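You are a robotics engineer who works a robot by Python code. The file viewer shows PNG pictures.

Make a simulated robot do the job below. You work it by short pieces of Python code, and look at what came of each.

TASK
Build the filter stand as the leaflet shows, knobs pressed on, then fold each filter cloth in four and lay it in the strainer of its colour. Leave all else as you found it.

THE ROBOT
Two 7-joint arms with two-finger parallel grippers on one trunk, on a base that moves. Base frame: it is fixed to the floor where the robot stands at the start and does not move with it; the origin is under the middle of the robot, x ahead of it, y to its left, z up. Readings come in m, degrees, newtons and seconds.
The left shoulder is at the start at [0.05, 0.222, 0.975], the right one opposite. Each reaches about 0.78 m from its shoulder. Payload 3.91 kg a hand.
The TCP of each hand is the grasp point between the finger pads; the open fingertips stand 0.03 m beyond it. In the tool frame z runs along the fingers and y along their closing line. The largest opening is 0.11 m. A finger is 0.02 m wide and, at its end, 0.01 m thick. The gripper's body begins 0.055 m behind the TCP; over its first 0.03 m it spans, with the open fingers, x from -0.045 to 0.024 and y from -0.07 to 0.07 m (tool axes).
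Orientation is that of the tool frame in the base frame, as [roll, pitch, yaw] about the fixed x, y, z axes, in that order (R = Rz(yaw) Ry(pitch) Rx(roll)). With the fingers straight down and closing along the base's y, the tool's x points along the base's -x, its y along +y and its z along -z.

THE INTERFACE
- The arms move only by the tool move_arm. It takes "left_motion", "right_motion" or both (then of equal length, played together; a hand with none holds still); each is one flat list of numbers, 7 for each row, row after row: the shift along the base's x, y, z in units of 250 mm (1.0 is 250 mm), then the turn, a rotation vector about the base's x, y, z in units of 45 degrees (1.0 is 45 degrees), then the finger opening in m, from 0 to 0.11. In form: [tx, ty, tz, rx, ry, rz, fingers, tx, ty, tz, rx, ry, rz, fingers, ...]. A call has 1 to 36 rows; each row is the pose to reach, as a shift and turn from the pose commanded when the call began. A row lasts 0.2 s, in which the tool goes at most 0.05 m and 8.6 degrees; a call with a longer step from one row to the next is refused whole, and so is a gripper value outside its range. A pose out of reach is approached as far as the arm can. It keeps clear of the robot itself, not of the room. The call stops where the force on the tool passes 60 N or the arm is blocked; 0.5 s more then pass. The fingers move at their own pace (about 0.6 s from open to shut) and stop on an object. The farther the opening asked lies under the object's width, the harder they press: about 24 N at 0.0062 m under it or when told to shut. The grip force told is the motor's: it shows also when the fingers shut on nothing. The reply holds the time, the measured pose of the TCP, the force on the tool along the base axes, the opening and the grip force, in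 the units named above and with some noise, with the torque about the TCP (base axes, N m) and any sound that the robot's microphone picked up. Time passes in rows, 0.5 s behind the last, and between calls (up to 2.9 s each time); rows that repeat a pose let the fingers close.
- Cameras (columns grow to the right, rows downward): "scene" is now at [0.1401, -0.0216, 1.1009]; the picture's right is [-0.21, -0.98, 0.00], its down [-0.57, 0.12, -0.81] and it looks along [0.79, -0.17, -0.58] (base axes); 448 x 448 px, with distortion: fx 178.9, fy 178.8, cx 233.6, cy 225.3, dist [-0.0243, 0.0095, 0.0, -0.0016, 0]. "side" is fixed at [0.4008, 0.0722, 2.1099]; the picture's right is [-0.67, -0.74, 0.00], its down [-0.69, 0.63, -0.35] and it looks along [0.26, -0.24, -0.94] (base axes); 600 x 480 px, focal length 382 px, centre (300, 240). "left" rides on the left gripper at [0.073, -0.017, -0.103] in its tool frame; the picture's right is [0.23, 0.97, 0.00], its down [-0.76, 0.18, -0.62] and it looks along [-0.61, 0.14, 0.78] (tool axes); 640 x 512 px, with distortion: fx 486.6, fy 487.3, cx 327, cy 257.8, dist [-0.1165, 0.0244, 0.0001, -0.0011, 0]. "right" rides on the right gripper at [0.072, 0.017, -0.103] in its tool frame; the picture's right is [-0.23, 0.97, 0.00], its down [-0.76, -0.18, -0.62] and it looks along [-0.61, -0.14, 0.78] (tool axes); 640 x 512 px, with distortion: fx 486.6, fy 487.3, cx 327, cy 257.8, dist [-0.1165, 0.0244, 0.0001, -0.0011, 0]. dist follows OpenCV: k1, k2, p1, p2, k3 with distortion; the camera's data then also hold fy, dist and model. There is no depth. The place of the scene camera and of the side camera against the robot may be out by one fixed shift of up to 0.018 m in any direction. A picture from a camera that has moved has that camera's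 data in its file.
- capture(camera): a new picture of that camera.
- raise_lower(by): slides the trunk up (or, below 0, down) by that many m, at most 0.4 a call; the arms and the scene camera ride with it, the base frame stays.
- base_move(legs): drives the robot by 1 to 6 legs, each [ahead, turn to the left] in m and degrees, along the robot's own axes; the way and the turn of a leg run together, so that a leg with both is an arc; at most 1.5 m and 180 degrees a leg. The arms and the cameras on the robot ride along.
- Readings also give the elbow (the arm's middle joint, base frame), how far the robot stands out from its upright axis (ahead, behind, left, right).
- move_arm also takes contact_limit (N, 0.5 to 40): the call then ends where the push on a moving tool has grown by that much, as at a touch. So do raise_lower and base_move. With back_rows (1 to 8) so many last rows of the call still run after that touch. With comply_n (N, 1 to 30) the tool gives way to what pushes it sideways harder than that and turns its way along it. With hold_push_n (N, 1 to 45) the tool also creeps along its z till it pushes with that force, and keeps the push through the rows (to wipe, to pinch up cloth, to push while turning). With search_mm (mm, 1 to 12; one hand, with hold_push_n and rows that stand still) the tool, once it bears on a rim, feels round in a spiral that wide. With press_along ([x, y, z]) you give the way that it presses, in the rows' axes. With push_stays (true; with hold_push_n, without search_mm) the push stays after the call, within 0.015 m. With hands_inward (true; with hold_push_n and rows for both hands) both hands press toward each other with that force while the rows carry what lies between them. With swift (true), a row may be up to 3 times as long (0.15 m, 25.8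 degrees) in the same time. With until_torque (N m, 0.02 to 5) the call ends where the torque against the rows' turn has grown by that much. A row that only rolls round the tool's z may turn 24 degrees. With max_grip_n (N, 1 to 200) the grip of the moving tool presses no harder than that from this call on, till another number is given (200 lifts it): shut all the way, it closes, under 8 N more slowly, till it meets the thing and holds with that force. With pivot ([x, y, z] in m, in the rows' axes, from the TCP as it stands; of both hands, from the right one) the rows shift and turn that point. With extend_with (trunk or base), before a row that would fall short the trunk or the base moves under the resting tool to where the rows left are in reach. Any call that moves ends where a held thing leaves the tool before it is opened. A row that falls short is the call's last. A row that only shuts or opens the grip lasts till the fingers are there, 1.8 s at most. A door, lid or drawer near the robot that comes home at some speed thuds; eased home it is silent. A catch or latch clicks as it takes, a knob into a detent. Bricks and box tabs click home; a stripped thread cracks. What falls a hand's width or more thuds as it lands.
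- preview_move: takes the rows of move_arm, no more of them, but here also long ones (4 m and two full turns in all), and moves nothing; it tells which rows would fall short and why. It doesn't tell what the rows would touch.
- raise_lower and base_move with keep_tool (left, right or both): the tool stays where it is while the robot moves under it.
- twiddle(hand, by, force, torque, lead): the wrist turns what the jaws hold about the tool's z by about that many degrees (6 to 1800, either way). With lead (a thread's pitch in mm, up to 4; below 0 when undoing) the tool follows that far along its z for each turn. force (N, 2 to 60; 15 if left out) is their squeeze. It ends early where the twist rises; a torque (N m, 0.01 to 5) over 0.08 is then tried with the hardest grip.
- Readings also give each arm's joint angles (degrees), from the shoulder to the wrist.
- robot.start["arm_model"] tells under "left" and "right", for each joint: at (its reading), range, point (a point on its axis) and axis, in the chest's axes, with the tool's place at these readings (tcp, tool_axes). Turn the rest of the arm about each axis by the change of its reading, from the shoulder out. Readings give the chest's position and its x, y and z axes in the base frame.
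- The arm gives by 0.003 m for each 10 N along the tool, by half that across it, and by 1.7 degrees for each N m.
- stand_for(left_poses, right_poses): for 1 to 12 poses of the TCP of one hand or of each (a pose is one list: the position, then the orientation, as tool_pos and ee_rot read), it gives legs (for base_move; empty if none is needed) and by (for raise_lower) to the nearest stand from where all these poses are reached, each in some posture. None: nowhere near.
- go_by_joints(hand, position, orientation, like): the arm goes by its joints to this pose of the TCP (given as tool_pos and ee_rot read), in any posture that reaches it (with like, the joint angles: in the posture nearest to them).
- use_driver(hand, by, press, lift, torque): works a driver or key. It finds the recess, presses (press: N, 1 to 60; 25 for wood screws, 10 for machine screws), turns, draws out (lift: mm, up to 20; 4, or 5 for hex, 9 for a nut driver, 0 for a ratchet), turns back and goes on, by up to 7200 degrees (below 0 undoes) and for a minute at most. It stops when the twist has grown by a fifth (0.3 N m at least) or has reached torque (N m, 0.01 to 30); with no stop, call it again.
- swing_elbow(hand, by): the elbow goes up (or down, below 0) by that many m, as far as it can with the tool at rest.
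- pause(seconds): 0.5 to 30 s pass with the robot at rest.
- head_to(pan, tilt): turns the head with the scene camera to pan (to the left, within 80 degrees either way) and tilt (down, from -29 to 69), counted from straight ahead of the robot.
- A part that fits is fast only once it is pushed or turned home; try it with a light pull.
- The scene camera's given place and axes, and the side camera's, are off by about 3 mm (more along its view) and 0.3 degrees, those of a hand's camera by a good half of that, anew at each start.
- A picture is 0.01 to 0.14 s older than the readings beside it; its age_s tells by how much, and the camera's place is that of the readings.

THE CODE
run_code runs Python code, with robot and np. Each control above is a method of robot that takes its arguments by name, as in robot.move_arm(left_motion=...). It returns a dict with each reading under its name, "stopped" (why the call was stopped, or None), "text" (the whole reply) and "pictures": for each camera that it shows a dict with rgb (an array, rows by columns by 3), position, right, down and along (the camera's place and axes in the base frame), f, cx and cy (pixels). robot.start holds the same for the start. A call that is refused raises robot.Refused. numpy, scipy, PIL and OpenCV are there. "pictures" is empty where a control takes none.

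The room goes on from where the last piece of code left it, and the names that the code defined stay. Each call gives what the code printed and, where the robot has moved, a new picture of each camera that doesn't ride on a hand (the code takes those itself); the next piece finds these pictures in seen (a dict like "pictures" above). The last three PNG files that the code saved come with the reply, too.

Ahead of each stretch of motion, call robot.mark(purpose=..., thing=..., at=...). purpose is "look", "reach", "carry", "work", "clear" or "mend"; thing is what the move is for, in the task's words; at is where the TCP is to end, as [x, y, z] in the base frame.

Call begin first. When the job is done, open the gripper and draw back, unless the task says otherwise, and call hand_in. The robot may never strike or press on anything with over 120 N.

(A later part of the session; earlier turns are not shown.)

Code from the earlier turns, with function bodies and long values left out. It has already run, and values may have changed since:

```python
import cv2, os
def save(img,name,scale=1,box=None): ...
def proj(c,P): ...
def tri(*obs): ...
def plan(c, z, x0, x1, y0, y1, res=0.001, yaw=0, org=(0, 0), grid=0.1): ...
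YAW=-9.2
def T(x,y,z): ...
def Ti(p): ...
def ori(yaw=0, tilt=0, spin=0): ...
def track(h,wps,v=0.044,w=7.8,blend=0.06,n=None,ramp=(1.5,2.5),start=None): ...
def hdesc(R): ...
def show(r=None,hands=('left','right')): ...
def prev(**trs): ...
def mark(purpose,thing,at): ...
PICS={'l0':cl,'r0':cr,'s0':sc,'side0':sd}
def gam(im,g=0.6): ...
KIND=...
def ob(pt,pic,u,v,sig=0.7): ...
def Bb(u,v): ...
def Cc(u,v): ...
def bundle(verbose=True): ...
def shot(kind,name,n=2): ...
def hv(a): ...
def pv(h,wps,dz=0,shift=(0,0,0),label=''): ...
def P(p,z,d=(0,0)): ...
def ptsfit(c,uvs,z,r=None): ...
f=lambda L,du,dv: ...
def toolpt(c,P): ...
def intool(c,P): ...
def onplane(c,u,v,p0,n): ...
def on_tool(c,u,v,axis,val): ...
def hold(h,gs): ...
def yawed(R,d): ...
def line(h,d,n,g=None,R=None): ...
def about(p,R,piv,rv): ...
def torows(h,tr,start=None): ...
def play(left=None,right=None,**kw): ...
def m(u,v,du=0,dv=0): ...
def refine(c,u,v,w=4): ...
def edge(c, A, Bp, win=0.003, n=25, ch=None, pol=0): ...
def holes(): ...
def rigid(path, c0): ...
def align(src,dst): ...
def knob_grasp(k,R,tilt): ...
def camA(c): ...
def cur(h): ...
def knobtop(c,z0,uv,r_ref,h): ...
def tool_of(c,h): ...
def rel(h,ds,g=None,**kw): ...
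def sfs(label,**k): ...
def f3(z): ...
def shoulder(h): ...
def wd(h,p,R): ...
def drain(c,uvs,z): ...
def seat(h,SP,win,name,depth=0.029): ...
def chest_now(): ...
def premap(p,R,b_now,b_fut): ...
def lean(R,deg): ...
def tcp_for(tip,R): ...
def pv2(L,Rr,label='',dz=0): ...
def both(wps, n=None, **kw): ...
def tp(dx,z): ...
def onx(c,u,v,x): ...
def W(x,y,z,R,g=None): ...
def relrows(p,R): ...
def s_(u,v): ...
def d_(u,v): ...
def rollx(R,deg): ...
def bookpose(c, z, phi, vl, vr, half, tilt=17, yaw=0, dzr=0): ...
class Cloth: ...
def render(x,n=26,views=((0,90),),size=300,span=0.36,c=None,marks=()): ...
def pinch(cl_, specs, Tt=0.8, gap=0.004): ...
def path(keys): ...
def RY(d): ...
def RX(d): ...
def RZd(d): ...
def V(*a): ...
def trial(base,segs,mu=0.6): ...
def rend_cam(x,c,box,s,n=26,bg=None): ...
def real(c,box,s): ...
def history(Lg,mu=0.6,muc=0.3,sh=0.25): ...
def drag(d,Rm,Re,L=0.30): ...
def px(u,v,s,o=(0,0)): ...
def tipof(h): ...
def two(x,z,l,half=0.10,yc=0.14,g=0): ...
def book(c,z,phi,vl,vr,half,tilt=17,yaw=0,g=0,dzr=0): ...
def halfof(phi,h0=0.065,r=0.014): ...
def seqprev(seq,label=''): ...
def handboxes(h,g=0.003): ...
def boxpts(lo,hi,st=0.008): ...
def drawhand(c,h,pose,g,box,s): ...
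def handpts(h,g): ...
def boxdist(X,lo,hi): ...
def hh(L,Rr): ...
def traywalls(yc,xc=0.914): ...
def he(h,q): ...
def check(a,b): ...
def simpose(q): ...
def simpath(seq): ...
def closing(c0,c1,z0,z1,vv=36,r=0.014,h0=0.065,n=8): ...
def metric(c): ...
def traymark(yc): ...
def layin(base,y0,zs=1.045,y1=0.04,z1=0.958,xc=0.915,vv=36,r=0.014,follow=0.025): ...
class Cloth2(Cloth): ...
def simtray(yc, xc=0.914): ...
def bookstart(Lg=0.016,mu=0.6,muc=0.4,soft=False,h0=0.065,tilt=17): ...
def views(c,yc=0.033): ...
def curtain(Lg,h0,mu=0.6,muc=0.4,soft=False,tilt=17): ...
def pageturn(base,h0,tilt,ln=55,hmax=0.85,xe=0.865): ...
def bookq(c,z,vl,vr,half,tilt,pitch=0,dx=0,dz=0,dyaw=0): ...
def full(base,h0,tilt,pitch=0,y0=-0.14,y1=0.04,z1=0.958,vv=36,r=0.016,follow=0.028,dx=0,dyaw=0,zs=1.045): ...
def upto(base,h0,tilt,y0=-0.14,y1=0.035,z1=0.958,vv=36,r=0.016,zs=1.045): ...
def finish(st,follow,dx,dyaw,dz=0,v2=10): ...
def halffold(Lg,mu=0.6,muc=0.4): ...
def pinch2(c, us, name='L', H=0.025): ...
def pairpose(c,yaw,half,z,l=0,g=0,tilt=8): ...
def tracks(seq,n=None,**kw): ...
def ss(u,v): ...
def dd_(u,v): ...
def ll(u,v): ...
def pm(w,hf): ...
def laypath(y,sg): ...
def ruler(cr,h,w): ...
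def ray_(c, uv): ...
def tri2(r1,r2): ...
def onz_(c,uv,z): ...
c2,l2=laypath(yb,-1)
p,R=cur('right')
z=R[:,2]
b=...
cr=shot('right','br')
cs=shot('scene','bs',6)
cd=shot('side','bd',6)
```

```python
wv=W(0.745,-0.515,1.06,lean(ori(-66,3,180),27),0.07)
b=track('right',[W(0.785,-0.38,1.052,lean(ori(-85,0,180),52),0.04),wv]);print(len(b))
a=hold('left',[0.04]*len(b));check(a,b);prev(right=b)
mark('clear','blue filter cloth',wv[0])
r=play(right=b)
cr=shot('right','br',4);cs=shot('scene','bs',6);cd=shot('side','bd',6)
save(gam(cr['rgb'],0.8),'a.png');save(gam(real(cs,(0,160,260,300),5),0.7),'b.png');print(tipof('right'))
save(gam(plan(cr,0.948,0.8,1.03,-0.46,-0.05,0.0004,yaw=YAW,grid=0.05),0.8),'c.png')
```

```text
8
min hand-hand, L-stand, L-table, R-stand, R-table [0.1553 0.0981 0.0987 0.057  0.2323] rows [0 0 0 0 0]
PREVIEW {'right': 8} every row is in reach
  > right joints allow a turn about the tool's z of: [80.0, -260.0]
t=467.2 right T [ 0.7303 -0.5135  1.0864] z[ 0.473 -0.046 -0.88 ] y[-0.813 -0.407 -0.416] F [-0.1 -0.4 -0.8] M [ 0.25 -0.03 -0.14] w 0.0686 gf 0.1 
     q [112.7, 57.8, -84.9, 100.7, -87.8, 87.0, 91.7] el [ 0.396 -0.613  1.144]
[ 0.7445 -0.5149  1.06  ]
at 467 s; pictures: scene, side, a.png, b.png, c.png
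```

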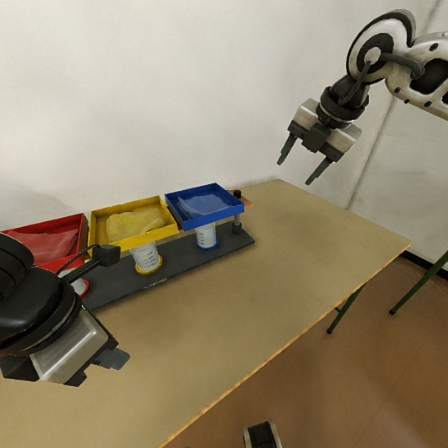

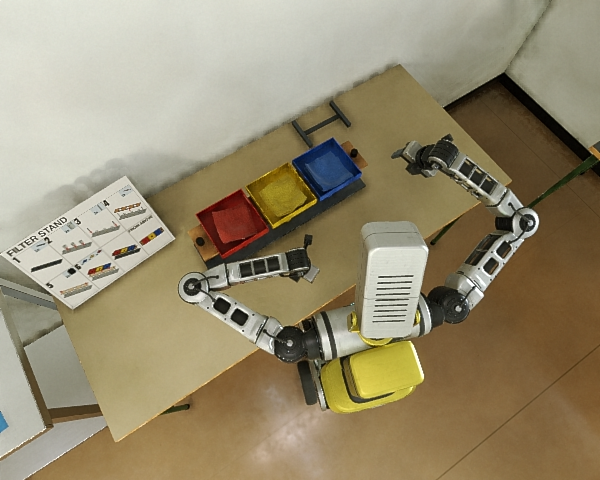

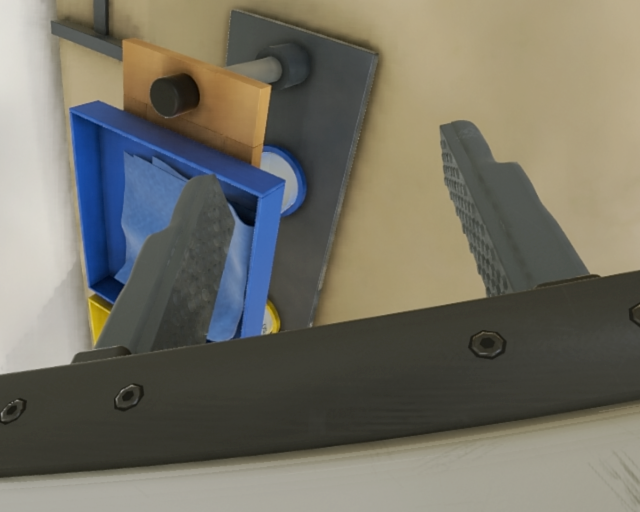

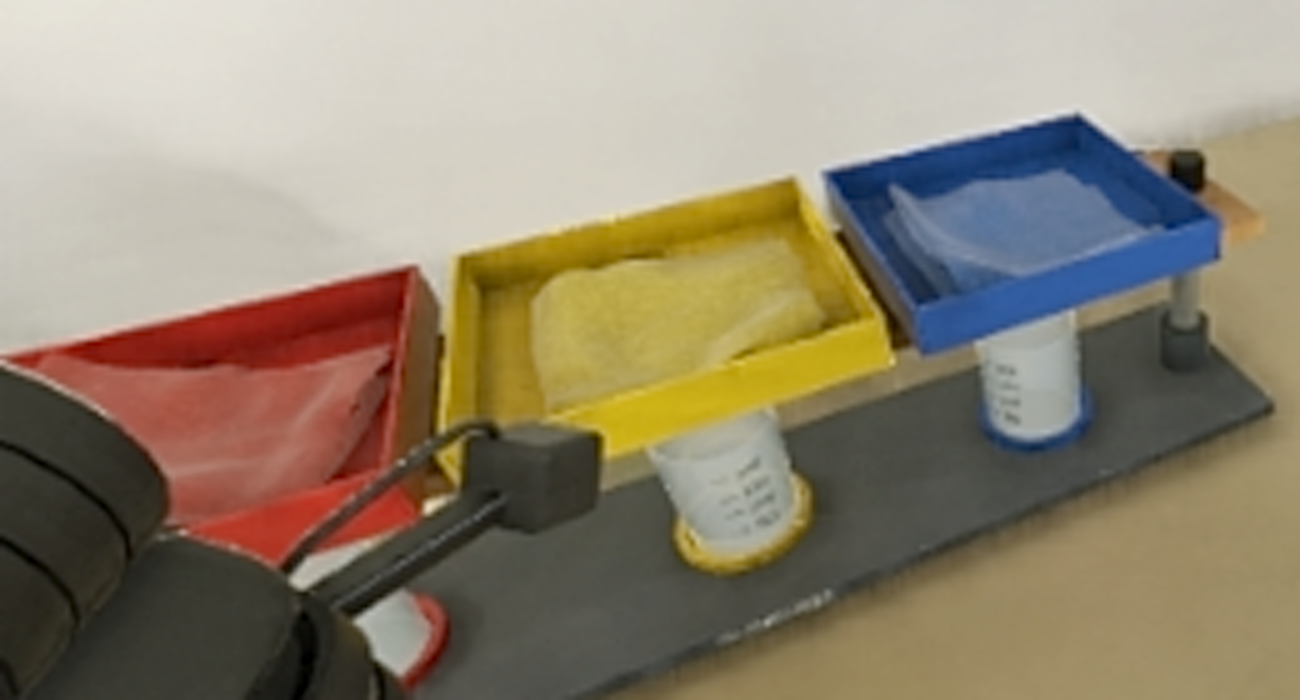

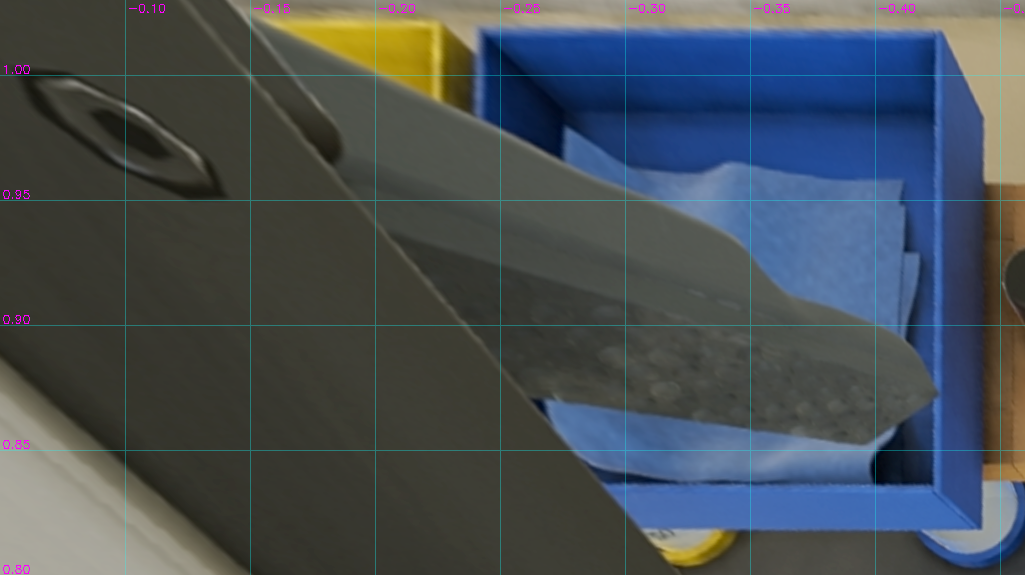

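```python
P_,e=tri((cs,*px(890,185,5,(0,160))),(cr,113,278));print('blue FL',Ti(P_),e)
P_,e=tri((cs,*px(1065,170,5,(0,160))),(cr,123,152));print('blue FR',Ti(P_),e)
l3=PICS['l103']
P_,e=tri((cs,*px(40,355,5,(0,160))),(l3,35,175));print('red FL',Ti(P_),e)
P_,e=tri((cs,*px(390,348,5,(0,160))),(l3,120,79));print('red FR',Ti(P_),e)
save(gam(real(cr,(60,90,300,350),4),0.8),'a.png')
save(gam(real(l3,(0,0,280,320),3.3),0.7),'b.png')
save(gam(real(PICS['s103'],(0,190,120,310),7),0.7),'c.png')
```

```text
blue FL [ 0.9673 -0.2884  0.9585] [0.0004 0.0004]
blue FR [ 0.9678 -0.4038  0.9391] [0.0004 0.0004]
red FL [0.9774 0.078  0.9673] [0.0023 0.0023]
red FR [ 0.9485 -0.0362  0.9459] [0. 0.]
at 467 s; pictures: a.png, b.png, c.png
```

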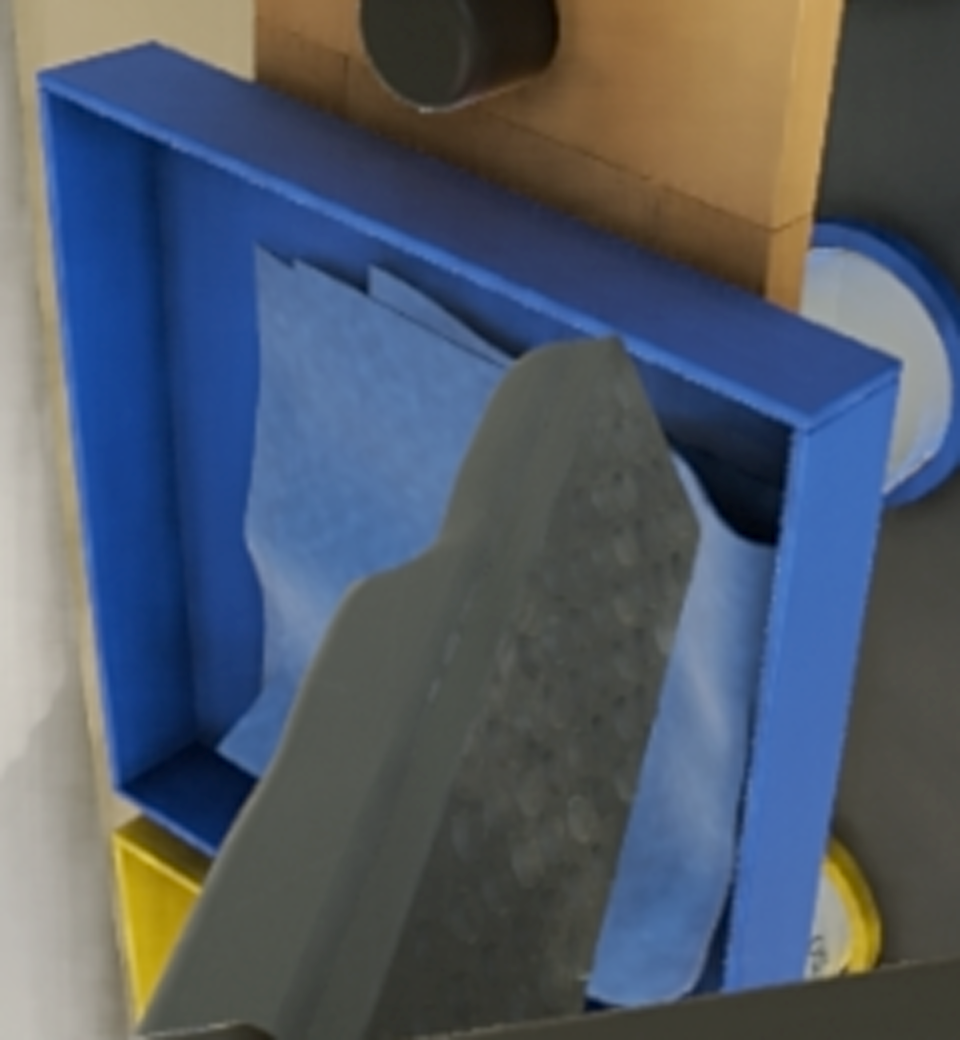

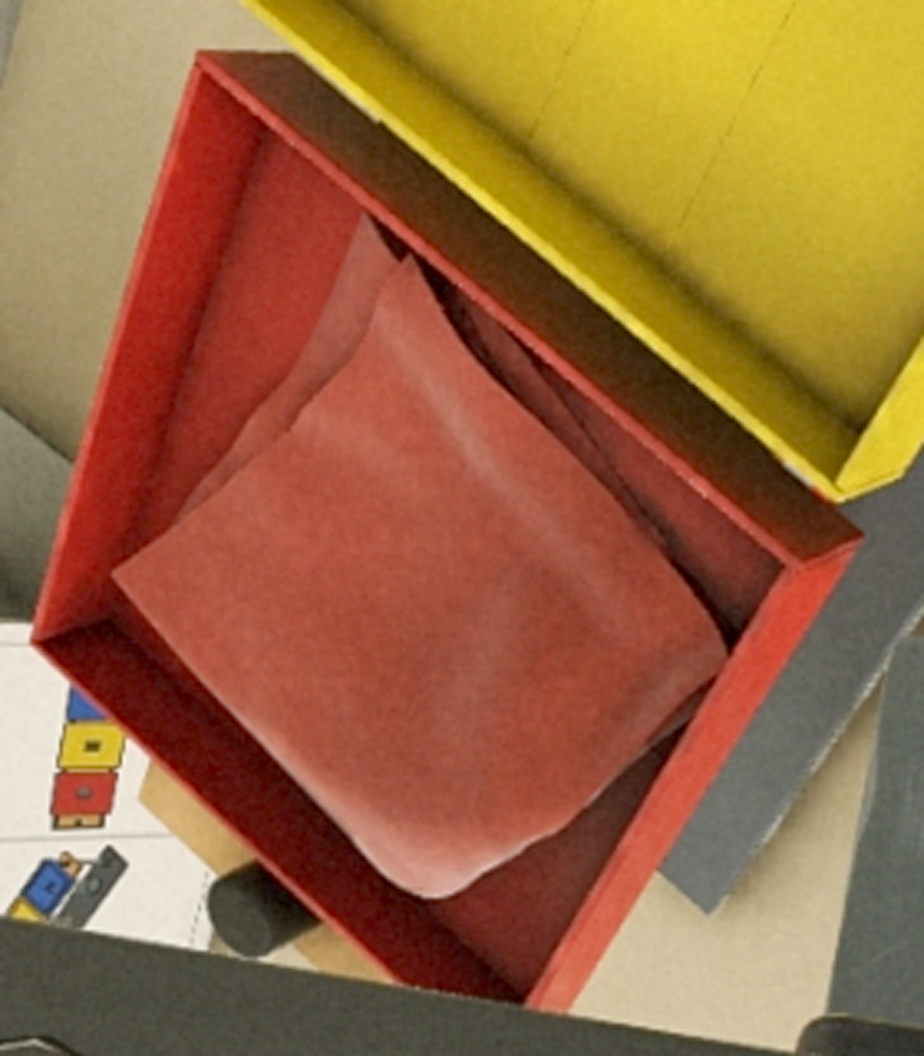

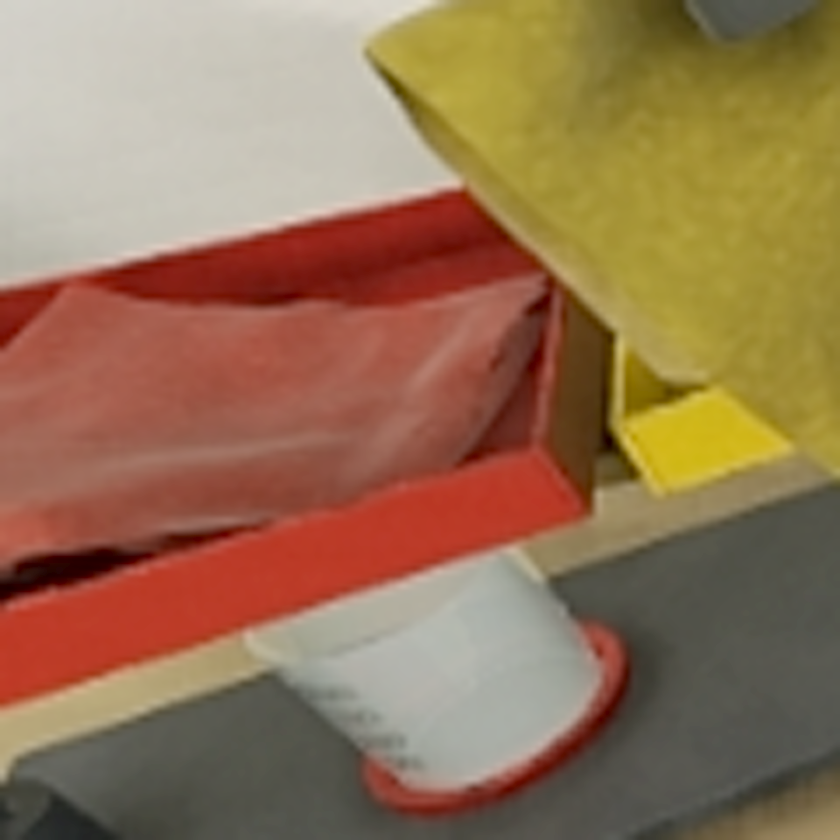

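```python
def side_px(x,y,z=0.95): return proj(cd,T(x,y,z))
for nm,(x,y),uv in (('red NL',(0.866,0.091),(430/3.3,895/3.3)),('red FL',(0.984,0.070),(35,175)),('red NR',(0.838,-0.015),(725/3.3,650/3.3)),('red FR top',(0.955,-0.037),(410/3.3,258/3.3))):
    P_,e=tri((cd,*side_px(x,y)),(l3,*uv));print(nm,Ti(P_).round(4),e.round(4))
# rim corners as a check
for nm,(x,y),uv in (('rim FL',(1.002,0.121),(35/3.3,640/3.3)),('rim FR',(1.002,-0.055),(198/3.3,55/3.3))):
    print(nm,onz_(l3,uv,0.963).round(4))
for nm in PICS:
    t=PICS[nm].get('tool')
    if t is not None and KIND.get(nm)=='left':
        u=proj(PICS[nm],T(0.914,0.06,0.955));dd=(T(0.914,0.06,0.955)-np.array(PICS[nm]['position']))@np.array(PICS[nm]['along'])
        if dd>0 and 0<u[0]<640 and 0<u[1]<330: print(nm,u.round(),round(dd,3),Ti(t[0]).round(3))
```

```text
red NL [0.8642 0.0912 0.9585] [0.0016 0.0016]
red FL [0.973  0.071  0.9708] [0.0001 0.0001]
red NR [ 0.8376 -0.0154  0.9469] [0.0015 0.0015]
red FR top [ 0.9537 -0.0366  0.9421] [0.0048 0.0048]
rim FL [0.9993 0.1182 0.963 ]
rim FR [ 1.0008 -0.0533  0.963 ]
l1 [316. 202.] 0.37 [0.793 0.04  1.168]
l26 [513. 219.] 0.154 [0.892 0.122 0.969]
l27 [570. 191.] 0.125 [0.893 0.121 0.939]
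l36 [611. 136.] 0.276 [0.828 0.22  1.105]
l39 [523. 311.] 0.191 [0.951 0.15  0.994]
l40 [603. 258.] 0.153 [0.911 0.153 0.972]
l41 [607. 263.] 0.149 [0.91  0.152 0.968]
l42 [606. 260.] 0.151 [0.911 0.153 0.97 ]
l71 [144. 245.] 0.396 [0.712 0.243 1.1  ]
l84 [624. 271.] 0.215 [0.968 0.029 1.107]
l85 [312. 187.] 0.208 [0.846 0.029 0.996]
l86 [312. 187.] 0.208 [0.846 0.029 0.996]
l87 [335. 121.] 0.27 [0.785 0.028 1.044]
l103 [104. 206.] 0.386 [ 0.747 -0.15   1.127]
l104 [104. 206.] 0.386 [ 0.747 -0.15   1.127]
at 467 s; pictures: none, as the robot has not moved
```

```python
oP=lean(ori(-100,8,180),8)
print(Ti(oP[:,2]),Ti(oP[:,1]))
hov=W(0.925,0.066,1.005,oP,0.055)
a=track('left',[W(0.72,-0.02,1.02,ori(-80,8,180),0.05),W(0.86,0.045,1.03,oP,0.055),hov]);print(len(a))
check(a,hold('right',[0.07]));prev(left=a)
pv('left',[hov,W(0.93,0.073,0.942,oP,0.055)])
```

```text
[ 0.1139 -0.1371 -0.984 ] [-0.9752  0.1736 -0.1371]
11
min hand-hand, L-stand, L-table, R-stand, R-table [0.3152 0.0504 0.1109 0.1339 0.2596] rows [ 0 10  0  0  0]
PREVIEW {'left': 11} every row is in reach
 left every row is in reach
at 467 s; pictures: scene, side
```

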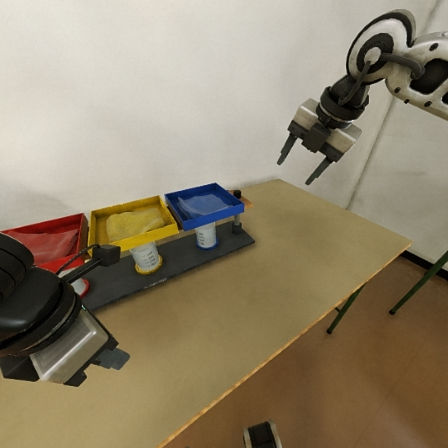

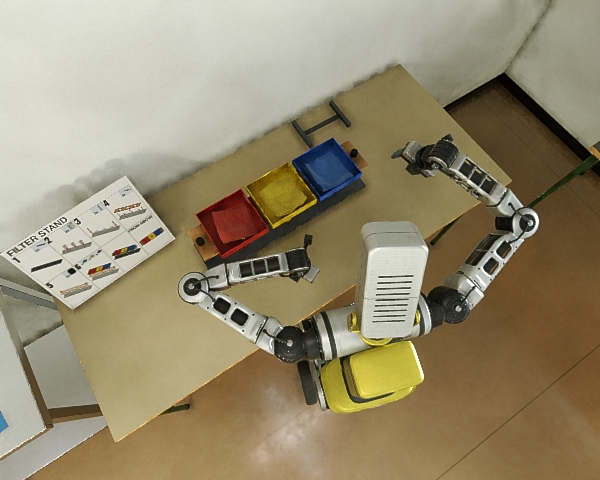

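```python
oP=ori(-100,0,180)
hov=W(0.925,0.066,1.005,oP,0.055)
a=track('left',[W(0.72,-0.02,1.02,ori(-80,4,180),0.05),W(0.86,0.045,1.03,oP,0.055),hov]);print(len(a))
check(a,hold('right',[0.07]));r=prev(left=a)
pv('left',[hov,W(0.93,0.073,0.942,oP,0.055)])
assert 'every row' in r['text']
mark('reach','red filter cloth',hov[0])
r=play(left=a)
cl=shot('left','redv',3);cs=shot('scene','bs',4)
save(gam(cl['rgb'],0.7),'a.png');save(gam(real(cs,(0,170,180,310),6),0.7),'b.png')
save(gam(plan(cl,0.955,0.8,1.03,-0.08,0.18,0.0004,yaw=YAW,grid=0.05),0.7),'c.png')
```

```text
11
min hand-hand, L-stand, L-table, R-stand, R-table [0.3143 0.0544 0.111  0.1339 0.2596] rows [ 0 10  0  0  0]
PREVIEW {'left': 11} every row is in reach
 left every row is in reach
  > left joints allow a turn about the tool's z of: [110.0, -230.0]
t=469.8 left T [0.925  0.0666 1.0353] z[-0.003  0.004 -1.   ] y[-0.985  0.174  0.003] F [-1.2 -1.2 -0.5] M [ 0.2  -0.21  0.01] w 0.0551 gf 0.0 
     q [110.7, 53.4, -92.8, 77.2, -80.8, 106.4, -55.9] el [0.714 0.243 1.142]
at 470 s; pictures: scene, side, a.png, b.png, c.png
```

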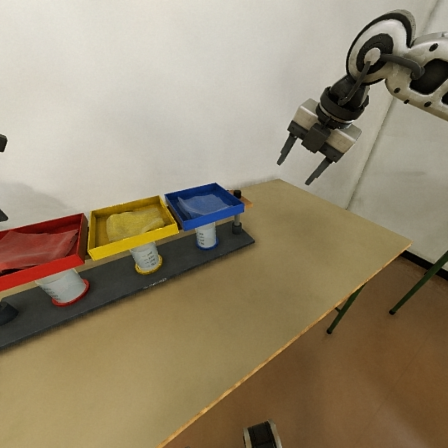

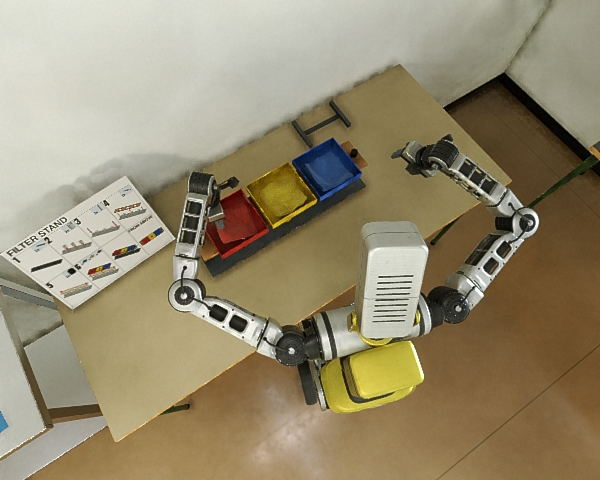

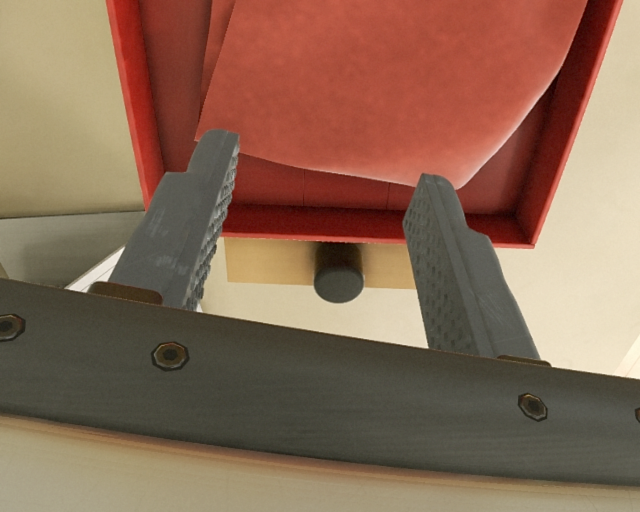

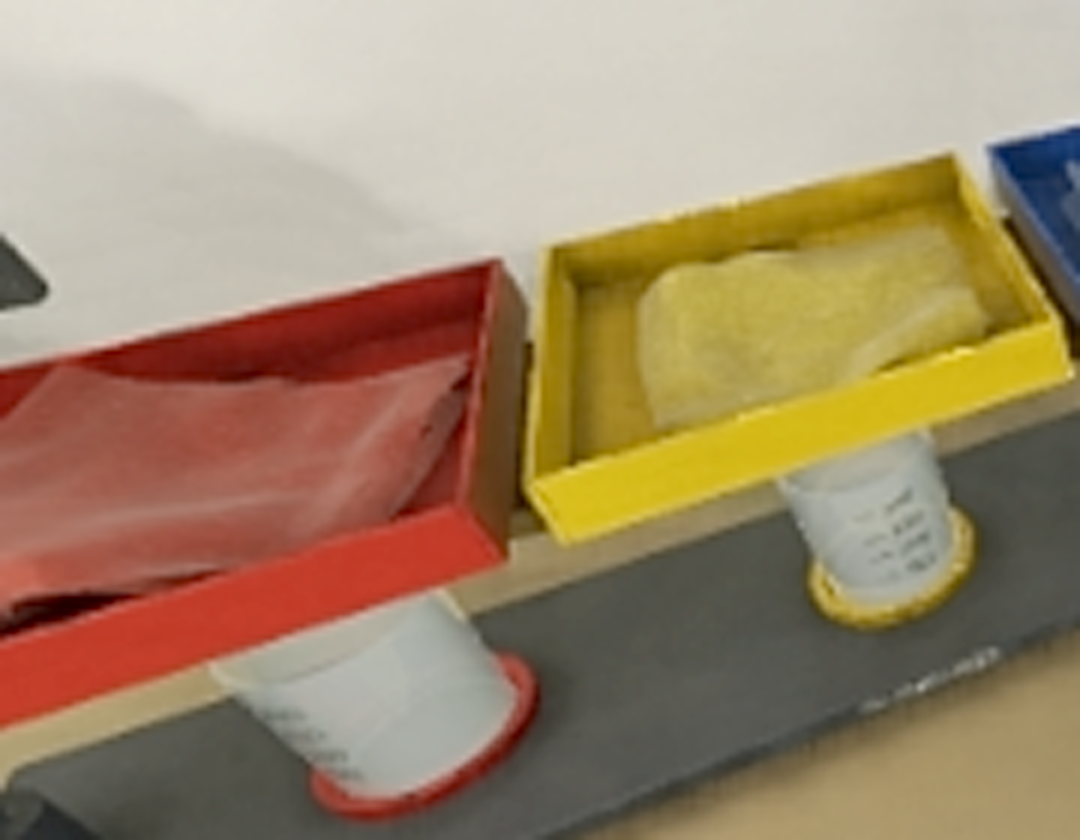

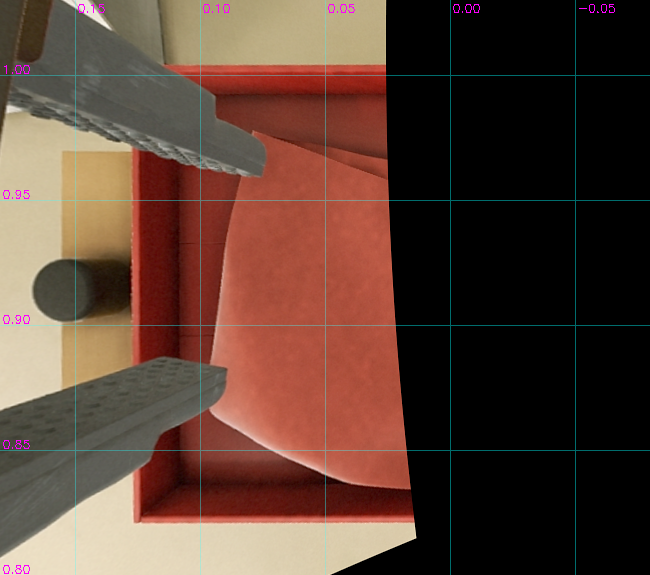

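```python
a=track('left',[W(0.921,0.072,0.975,oP,0.058),W(0.921,0.074,0.938,oP,0.058)],v=0.012)
mark('work','red filter cloth',a[-1][0])
r=play(left=a,contact_limit=6);print(r['stopped'],tipof('left'))
cl=shot('left','redp',2);cs=shot('scene','bs',4)
save(gam(cl['rgb'],0.7),'a.png');save(gam(real(cs,(0,170,180,310),6),0.7),'b.png')
```

```text
STOPPED: stopped in row 8 (left hand): the force on the tool changed by as much as was asked; the commanded pose now lies on the row's line, as far along as the tool got
  > left joints allow a turn about the tool's z of: [110.0, -220.0]
  > stopped in row 8 (left hand): the force on the tool changed by as much as was asked; the commanded pose now lies on the row's line, as far along as the tool got
t=473.2 left T [0.9208 0.0724 0.9743] z[ 0.004  0.001 -1.   ] y[-0.985  0.172 -0.003] F [-0.8 -1.9  2.5] M [ 0.34 -0.26 -0.08] w 0.058 gf 0.1 
     q [104.3, 57.9, -93.8, 84.1, -83.4, 99.0, -54.3] el [0.708 0.261 1.117]
stopped in row 8 (left hand): the force on the tool changed by as much as was asked; the commanded pose now lies on the row's line, as far along as the tool got [0.9209 0.0724 0.9443]
at 473 s; pictures: scene, side, a.png, b.png
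```

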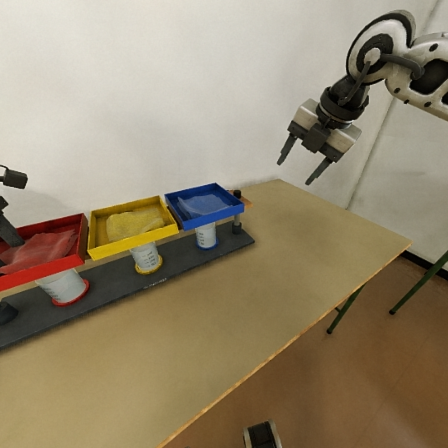

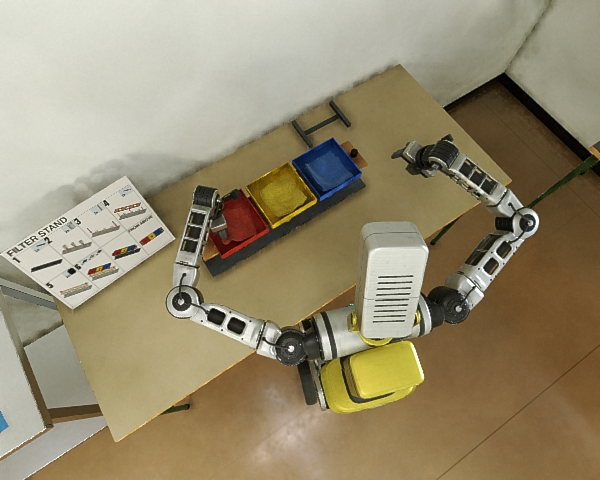

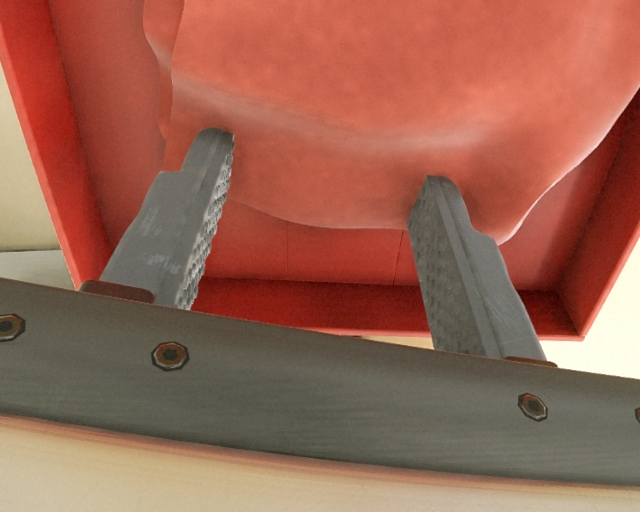

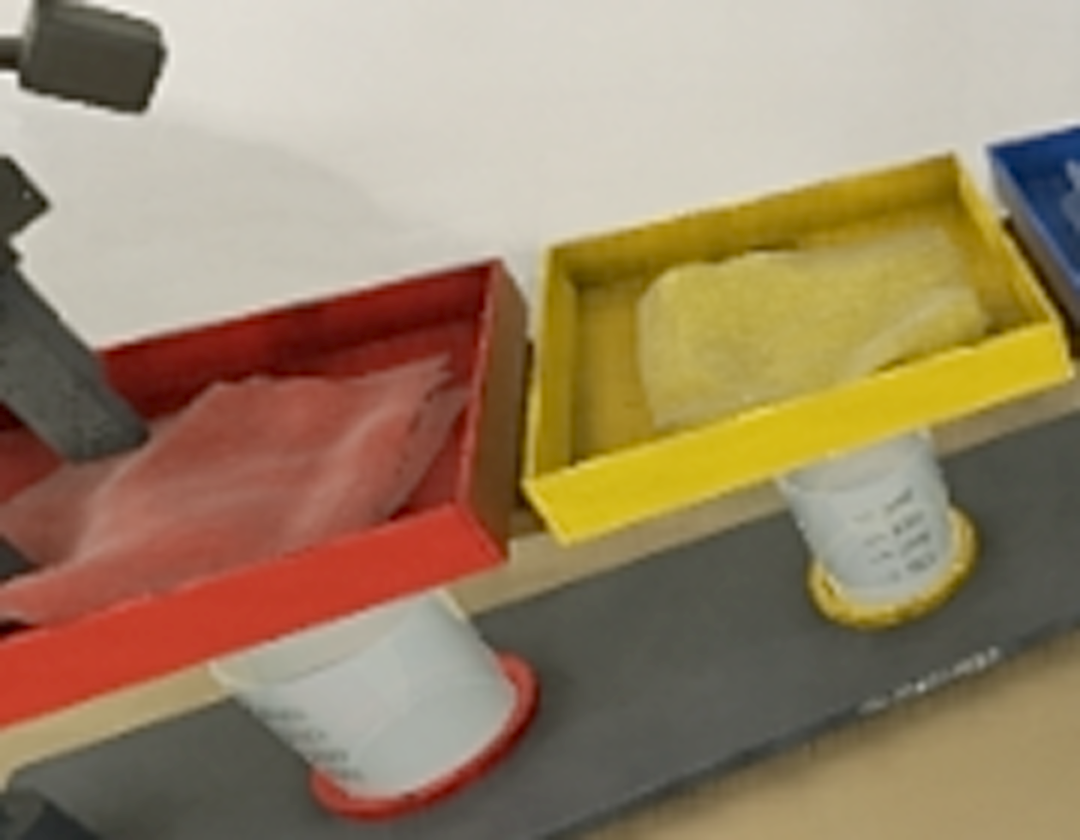

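```python
a=track('left',[W(0.921,0.072,0.975,oP,0.058),W(0.915,0.055,1.01,oP,0.058)],v=0.03)
mark('clear','red filter cloth',a[-1][0])
r=play(left=a)
cl=shot('left','redq',3);cs=shot('scene','bs',6);cd=shot('side','bd',6)
save(gam(cl['rgb'],0.7),'a.png');save(gam(real(cs,(0,170,180,310),6),0.7),'b.png')
save(np.hstack([gam(plan(c,0.955,0.8,1.03,-0.08,0.18,0.0004,yaw=YAW,grid=0.05),0.7) for c in (cl,cd)]),'c.png')
```

```text
> left joints allow a turn about the tool's z of: [120.0, -220.0]
t=474.7 left T [0.9154 0.0551 1.0393] z[-0.001 -0.003 -1.   ] y[-0.984  0.177  0.   ] F [-1.3 -0.7  0.9] M [ 0.15 -0.19 -0.02] w 0.058 gf 0.1 
     q [109.9, 53.3, -90.4, 79.8, -80.6, 107.2, -53.1] el [0.715 0.243 1.141]
at 475 s; pictures: scene, side, a.png, b.png, c.png
```

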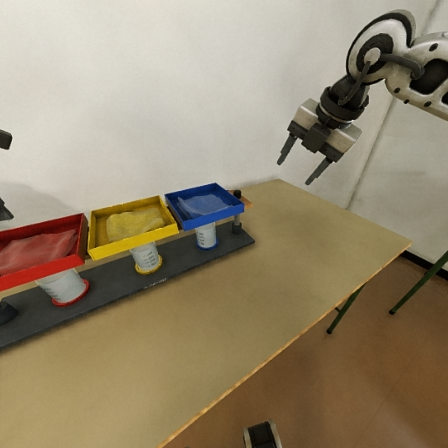

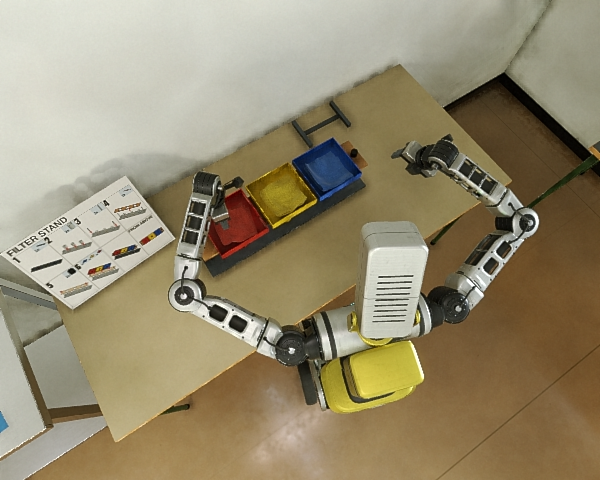

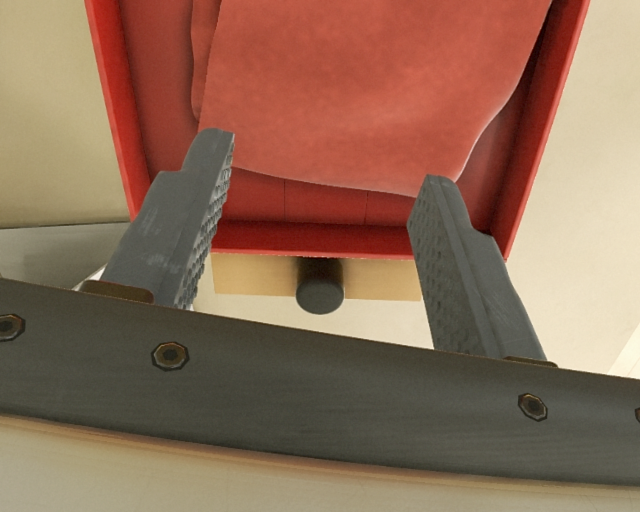

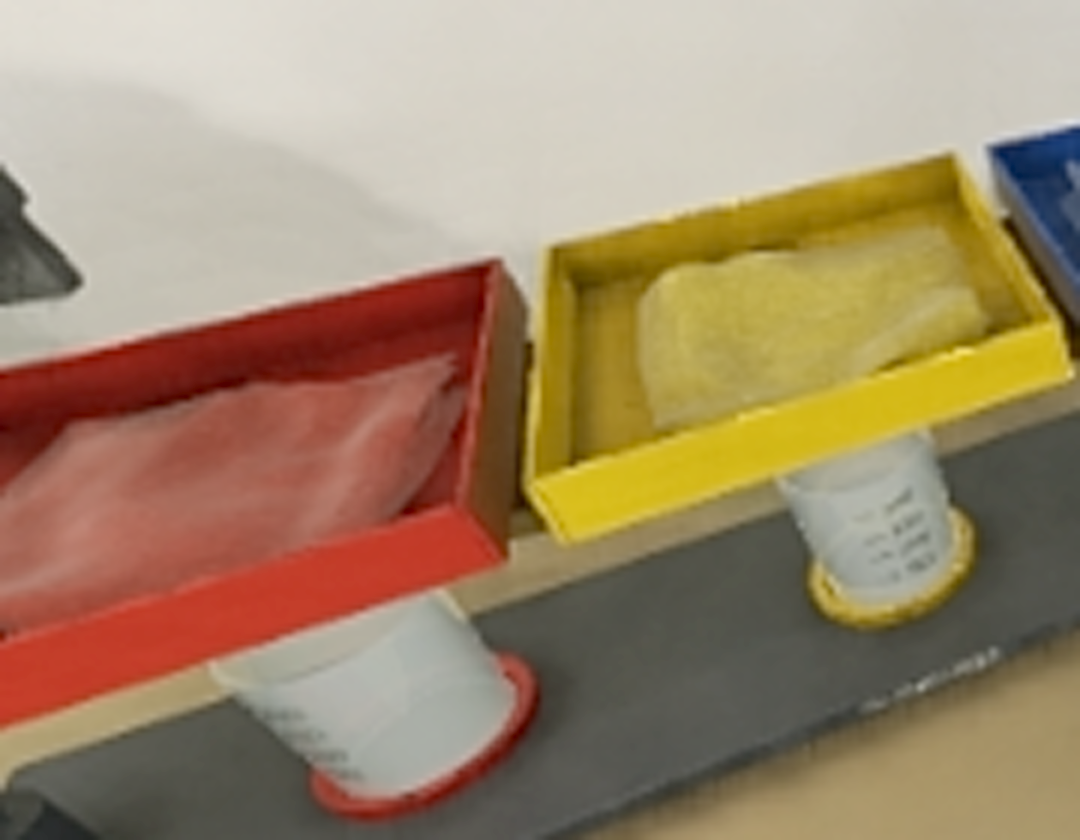

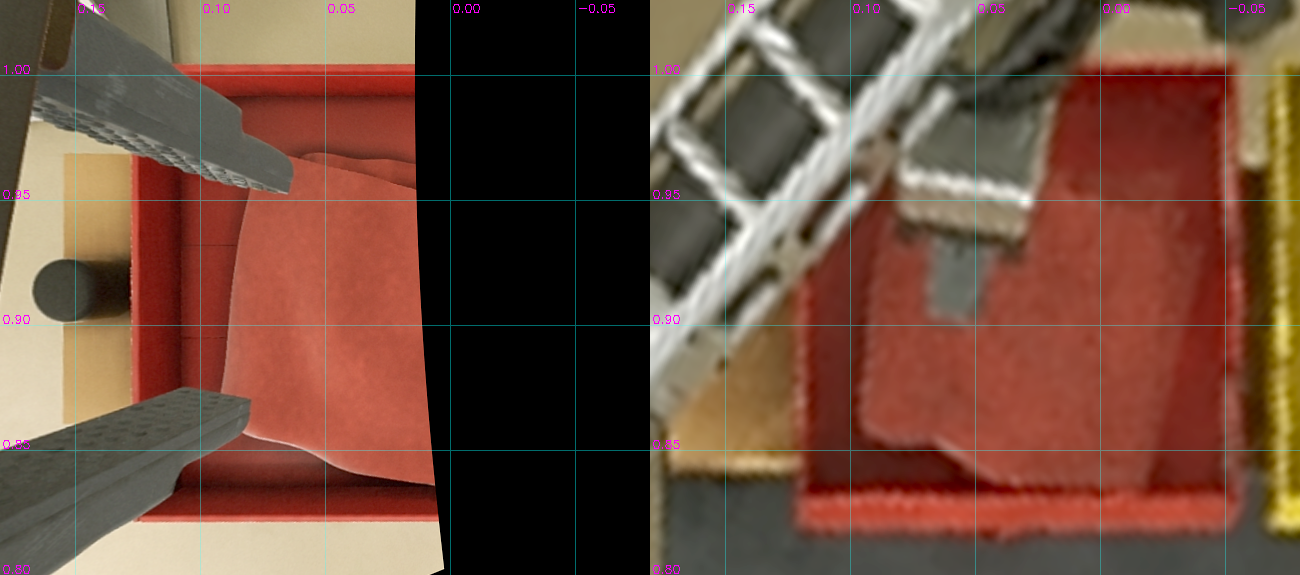

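```python
wl=W(0.70,0.14,1.03,ori(-75,5,180),0.08)
a=track('left',[W(0.86,0.06,1.035,oP,0.07),wl]);check(a,hold('right',[0.07]));r=prev(left=a)
mark('clear','red filter cloth',wl[0])
r=play(left=a);show(r)
cs=shot('scene','bs',8);cd=shot('side','bd',8)
save(gam(real(cs,(0,160,260,340),5),0.75),'b.png')
save(gam(plan(cd,0.95,0.78,1.05,-0.5,0.2,0.0005,yaw=YAW,grid=0.05),0.7),'c.png')
d0=robot.start['pictures']['side']['rgb']
save(np.hstack([cv2.resize(d0[40:330,0:520],None,fx=1.5,fy=1.5,interpolation=cv2.INTER_CUBIC),cv2.resize(cd['rgb'][40:330,0:520],None,fx=1.5,fy=1.5,interpolation=cv2.INTER_CUBIC)]),'a.png')
```

```text
min hand-hand, L-stand, L-table, R-stand, R-table [0.4325 0.0609 0.2359 0.1336 0.2593] rows [1 0 0 0 0]
PREVIEW {'left': 8} left hand would fall short: row 7, 8 (row 7: joint 6 at its end (1 is at the shoulder); short by 0.008 m and 1.0 degrees; another posture of the arm reaches the last pose; with extend_with the robot looks for a place from which the rows are in reach)
  > left hand out of reach, approached as far as the arm can: row 7 (row 7: joint 6 at its end (1 is at the shoulder); short by 0.008 m and 1.0 degrees)
  > left joints allow a turn about the tool's z of: [150.0, -180.0]
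t=476.8 left T [0.7129 0.1359 1.0608] z[ 0.019 -0.076 -0.997] y[-0.976 -0.22  -0.002] F [-0.8 -1.1  1.1] M [ 0.25 -0.18  0.15] w 0.0779 gf 0.1 
     q [136.8, 88.1, -97.1, 125.5, -62.0, 115.9, -12.9] el [0.587 0.361 1.097]
  > left hand out of reach, approached as far as the arm can: row 7 (row 7: joint 6 at its end (1 is at the shoulder); short by 0.008 m and 1.0 degrees)
  > left joints allow a turn about the tool's z of: [150.0, -180.0]
t=476.8 left T [0.7129 0.1359 1.0608] z[ 0.019 -0.076 -0.997] y[-0.976 -0.22  -0.002] F [-0.8 -1.1  1.1] M [ 0.25 -0.18  0.15] w 0.0779 gf 0.1 
     q [136.8, 88.1, -97.1, 125.5, -62.0, 115.9, -12.9] el [0.587 0.361 1.097]
t=476.8 right T [ 0.7306 -0.5133  1.0865] z[ 0.475 -0.048 -0.879] y[-0.813 -0.407 -0.417] F [ 1.2 -1.4  0.3] M [ 0.3   0.08 -0.01] w 0.0686 gf 0.1 
     q [112.4, 57.9, -85.0, 101.0, -88.1, 86.6, 92.0] el [ 0.396 -0.613  1.145]
at 477 s; pictures: scene, side, b.png, c.png, a.png
```

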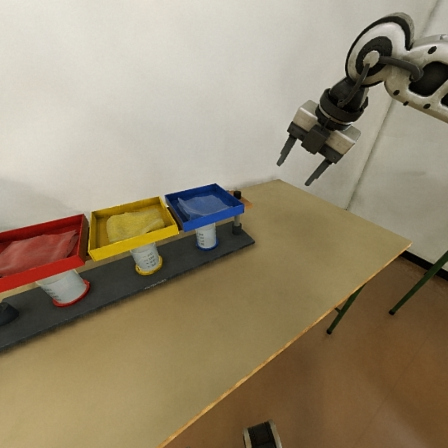

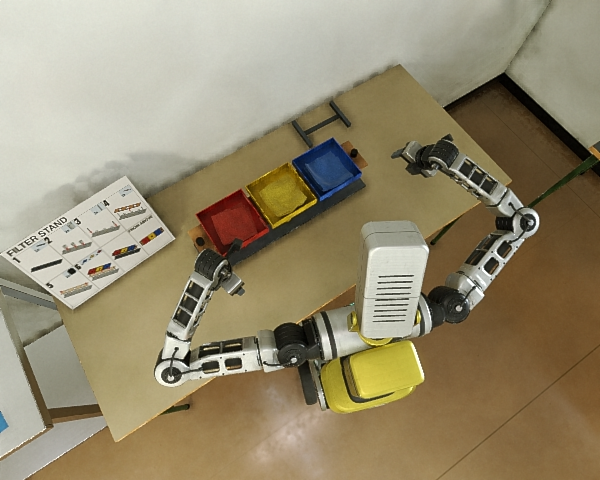

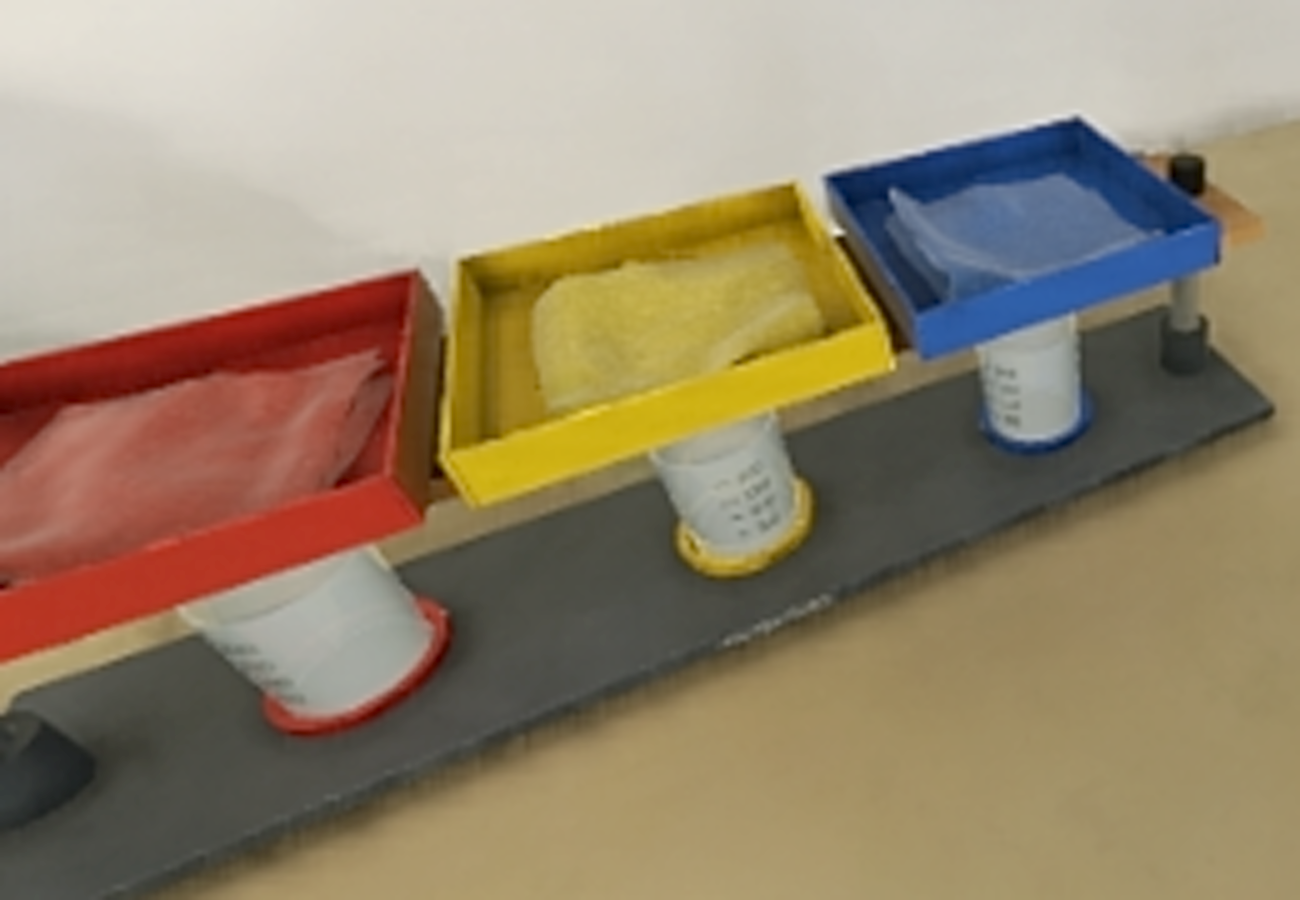

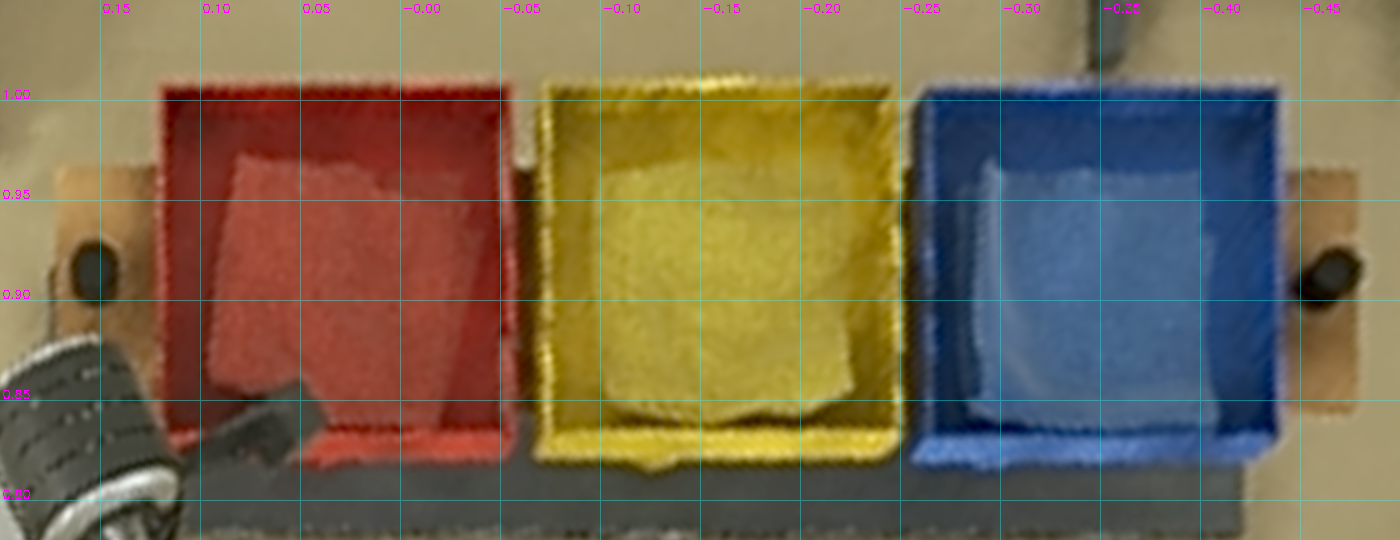

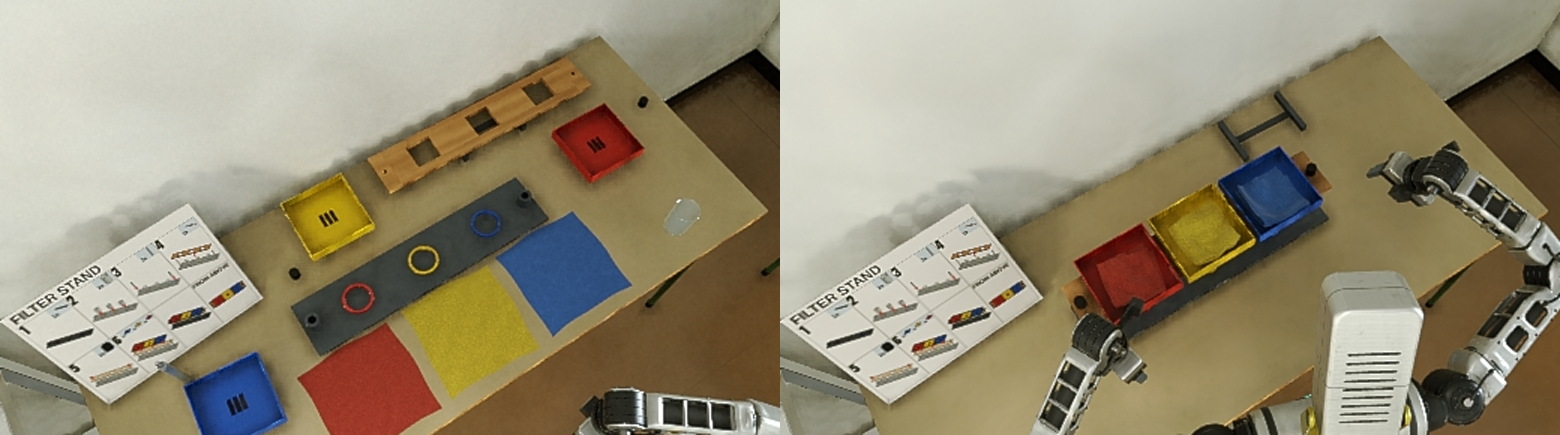

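Request:
hand_in()

```text
Handed in.
```

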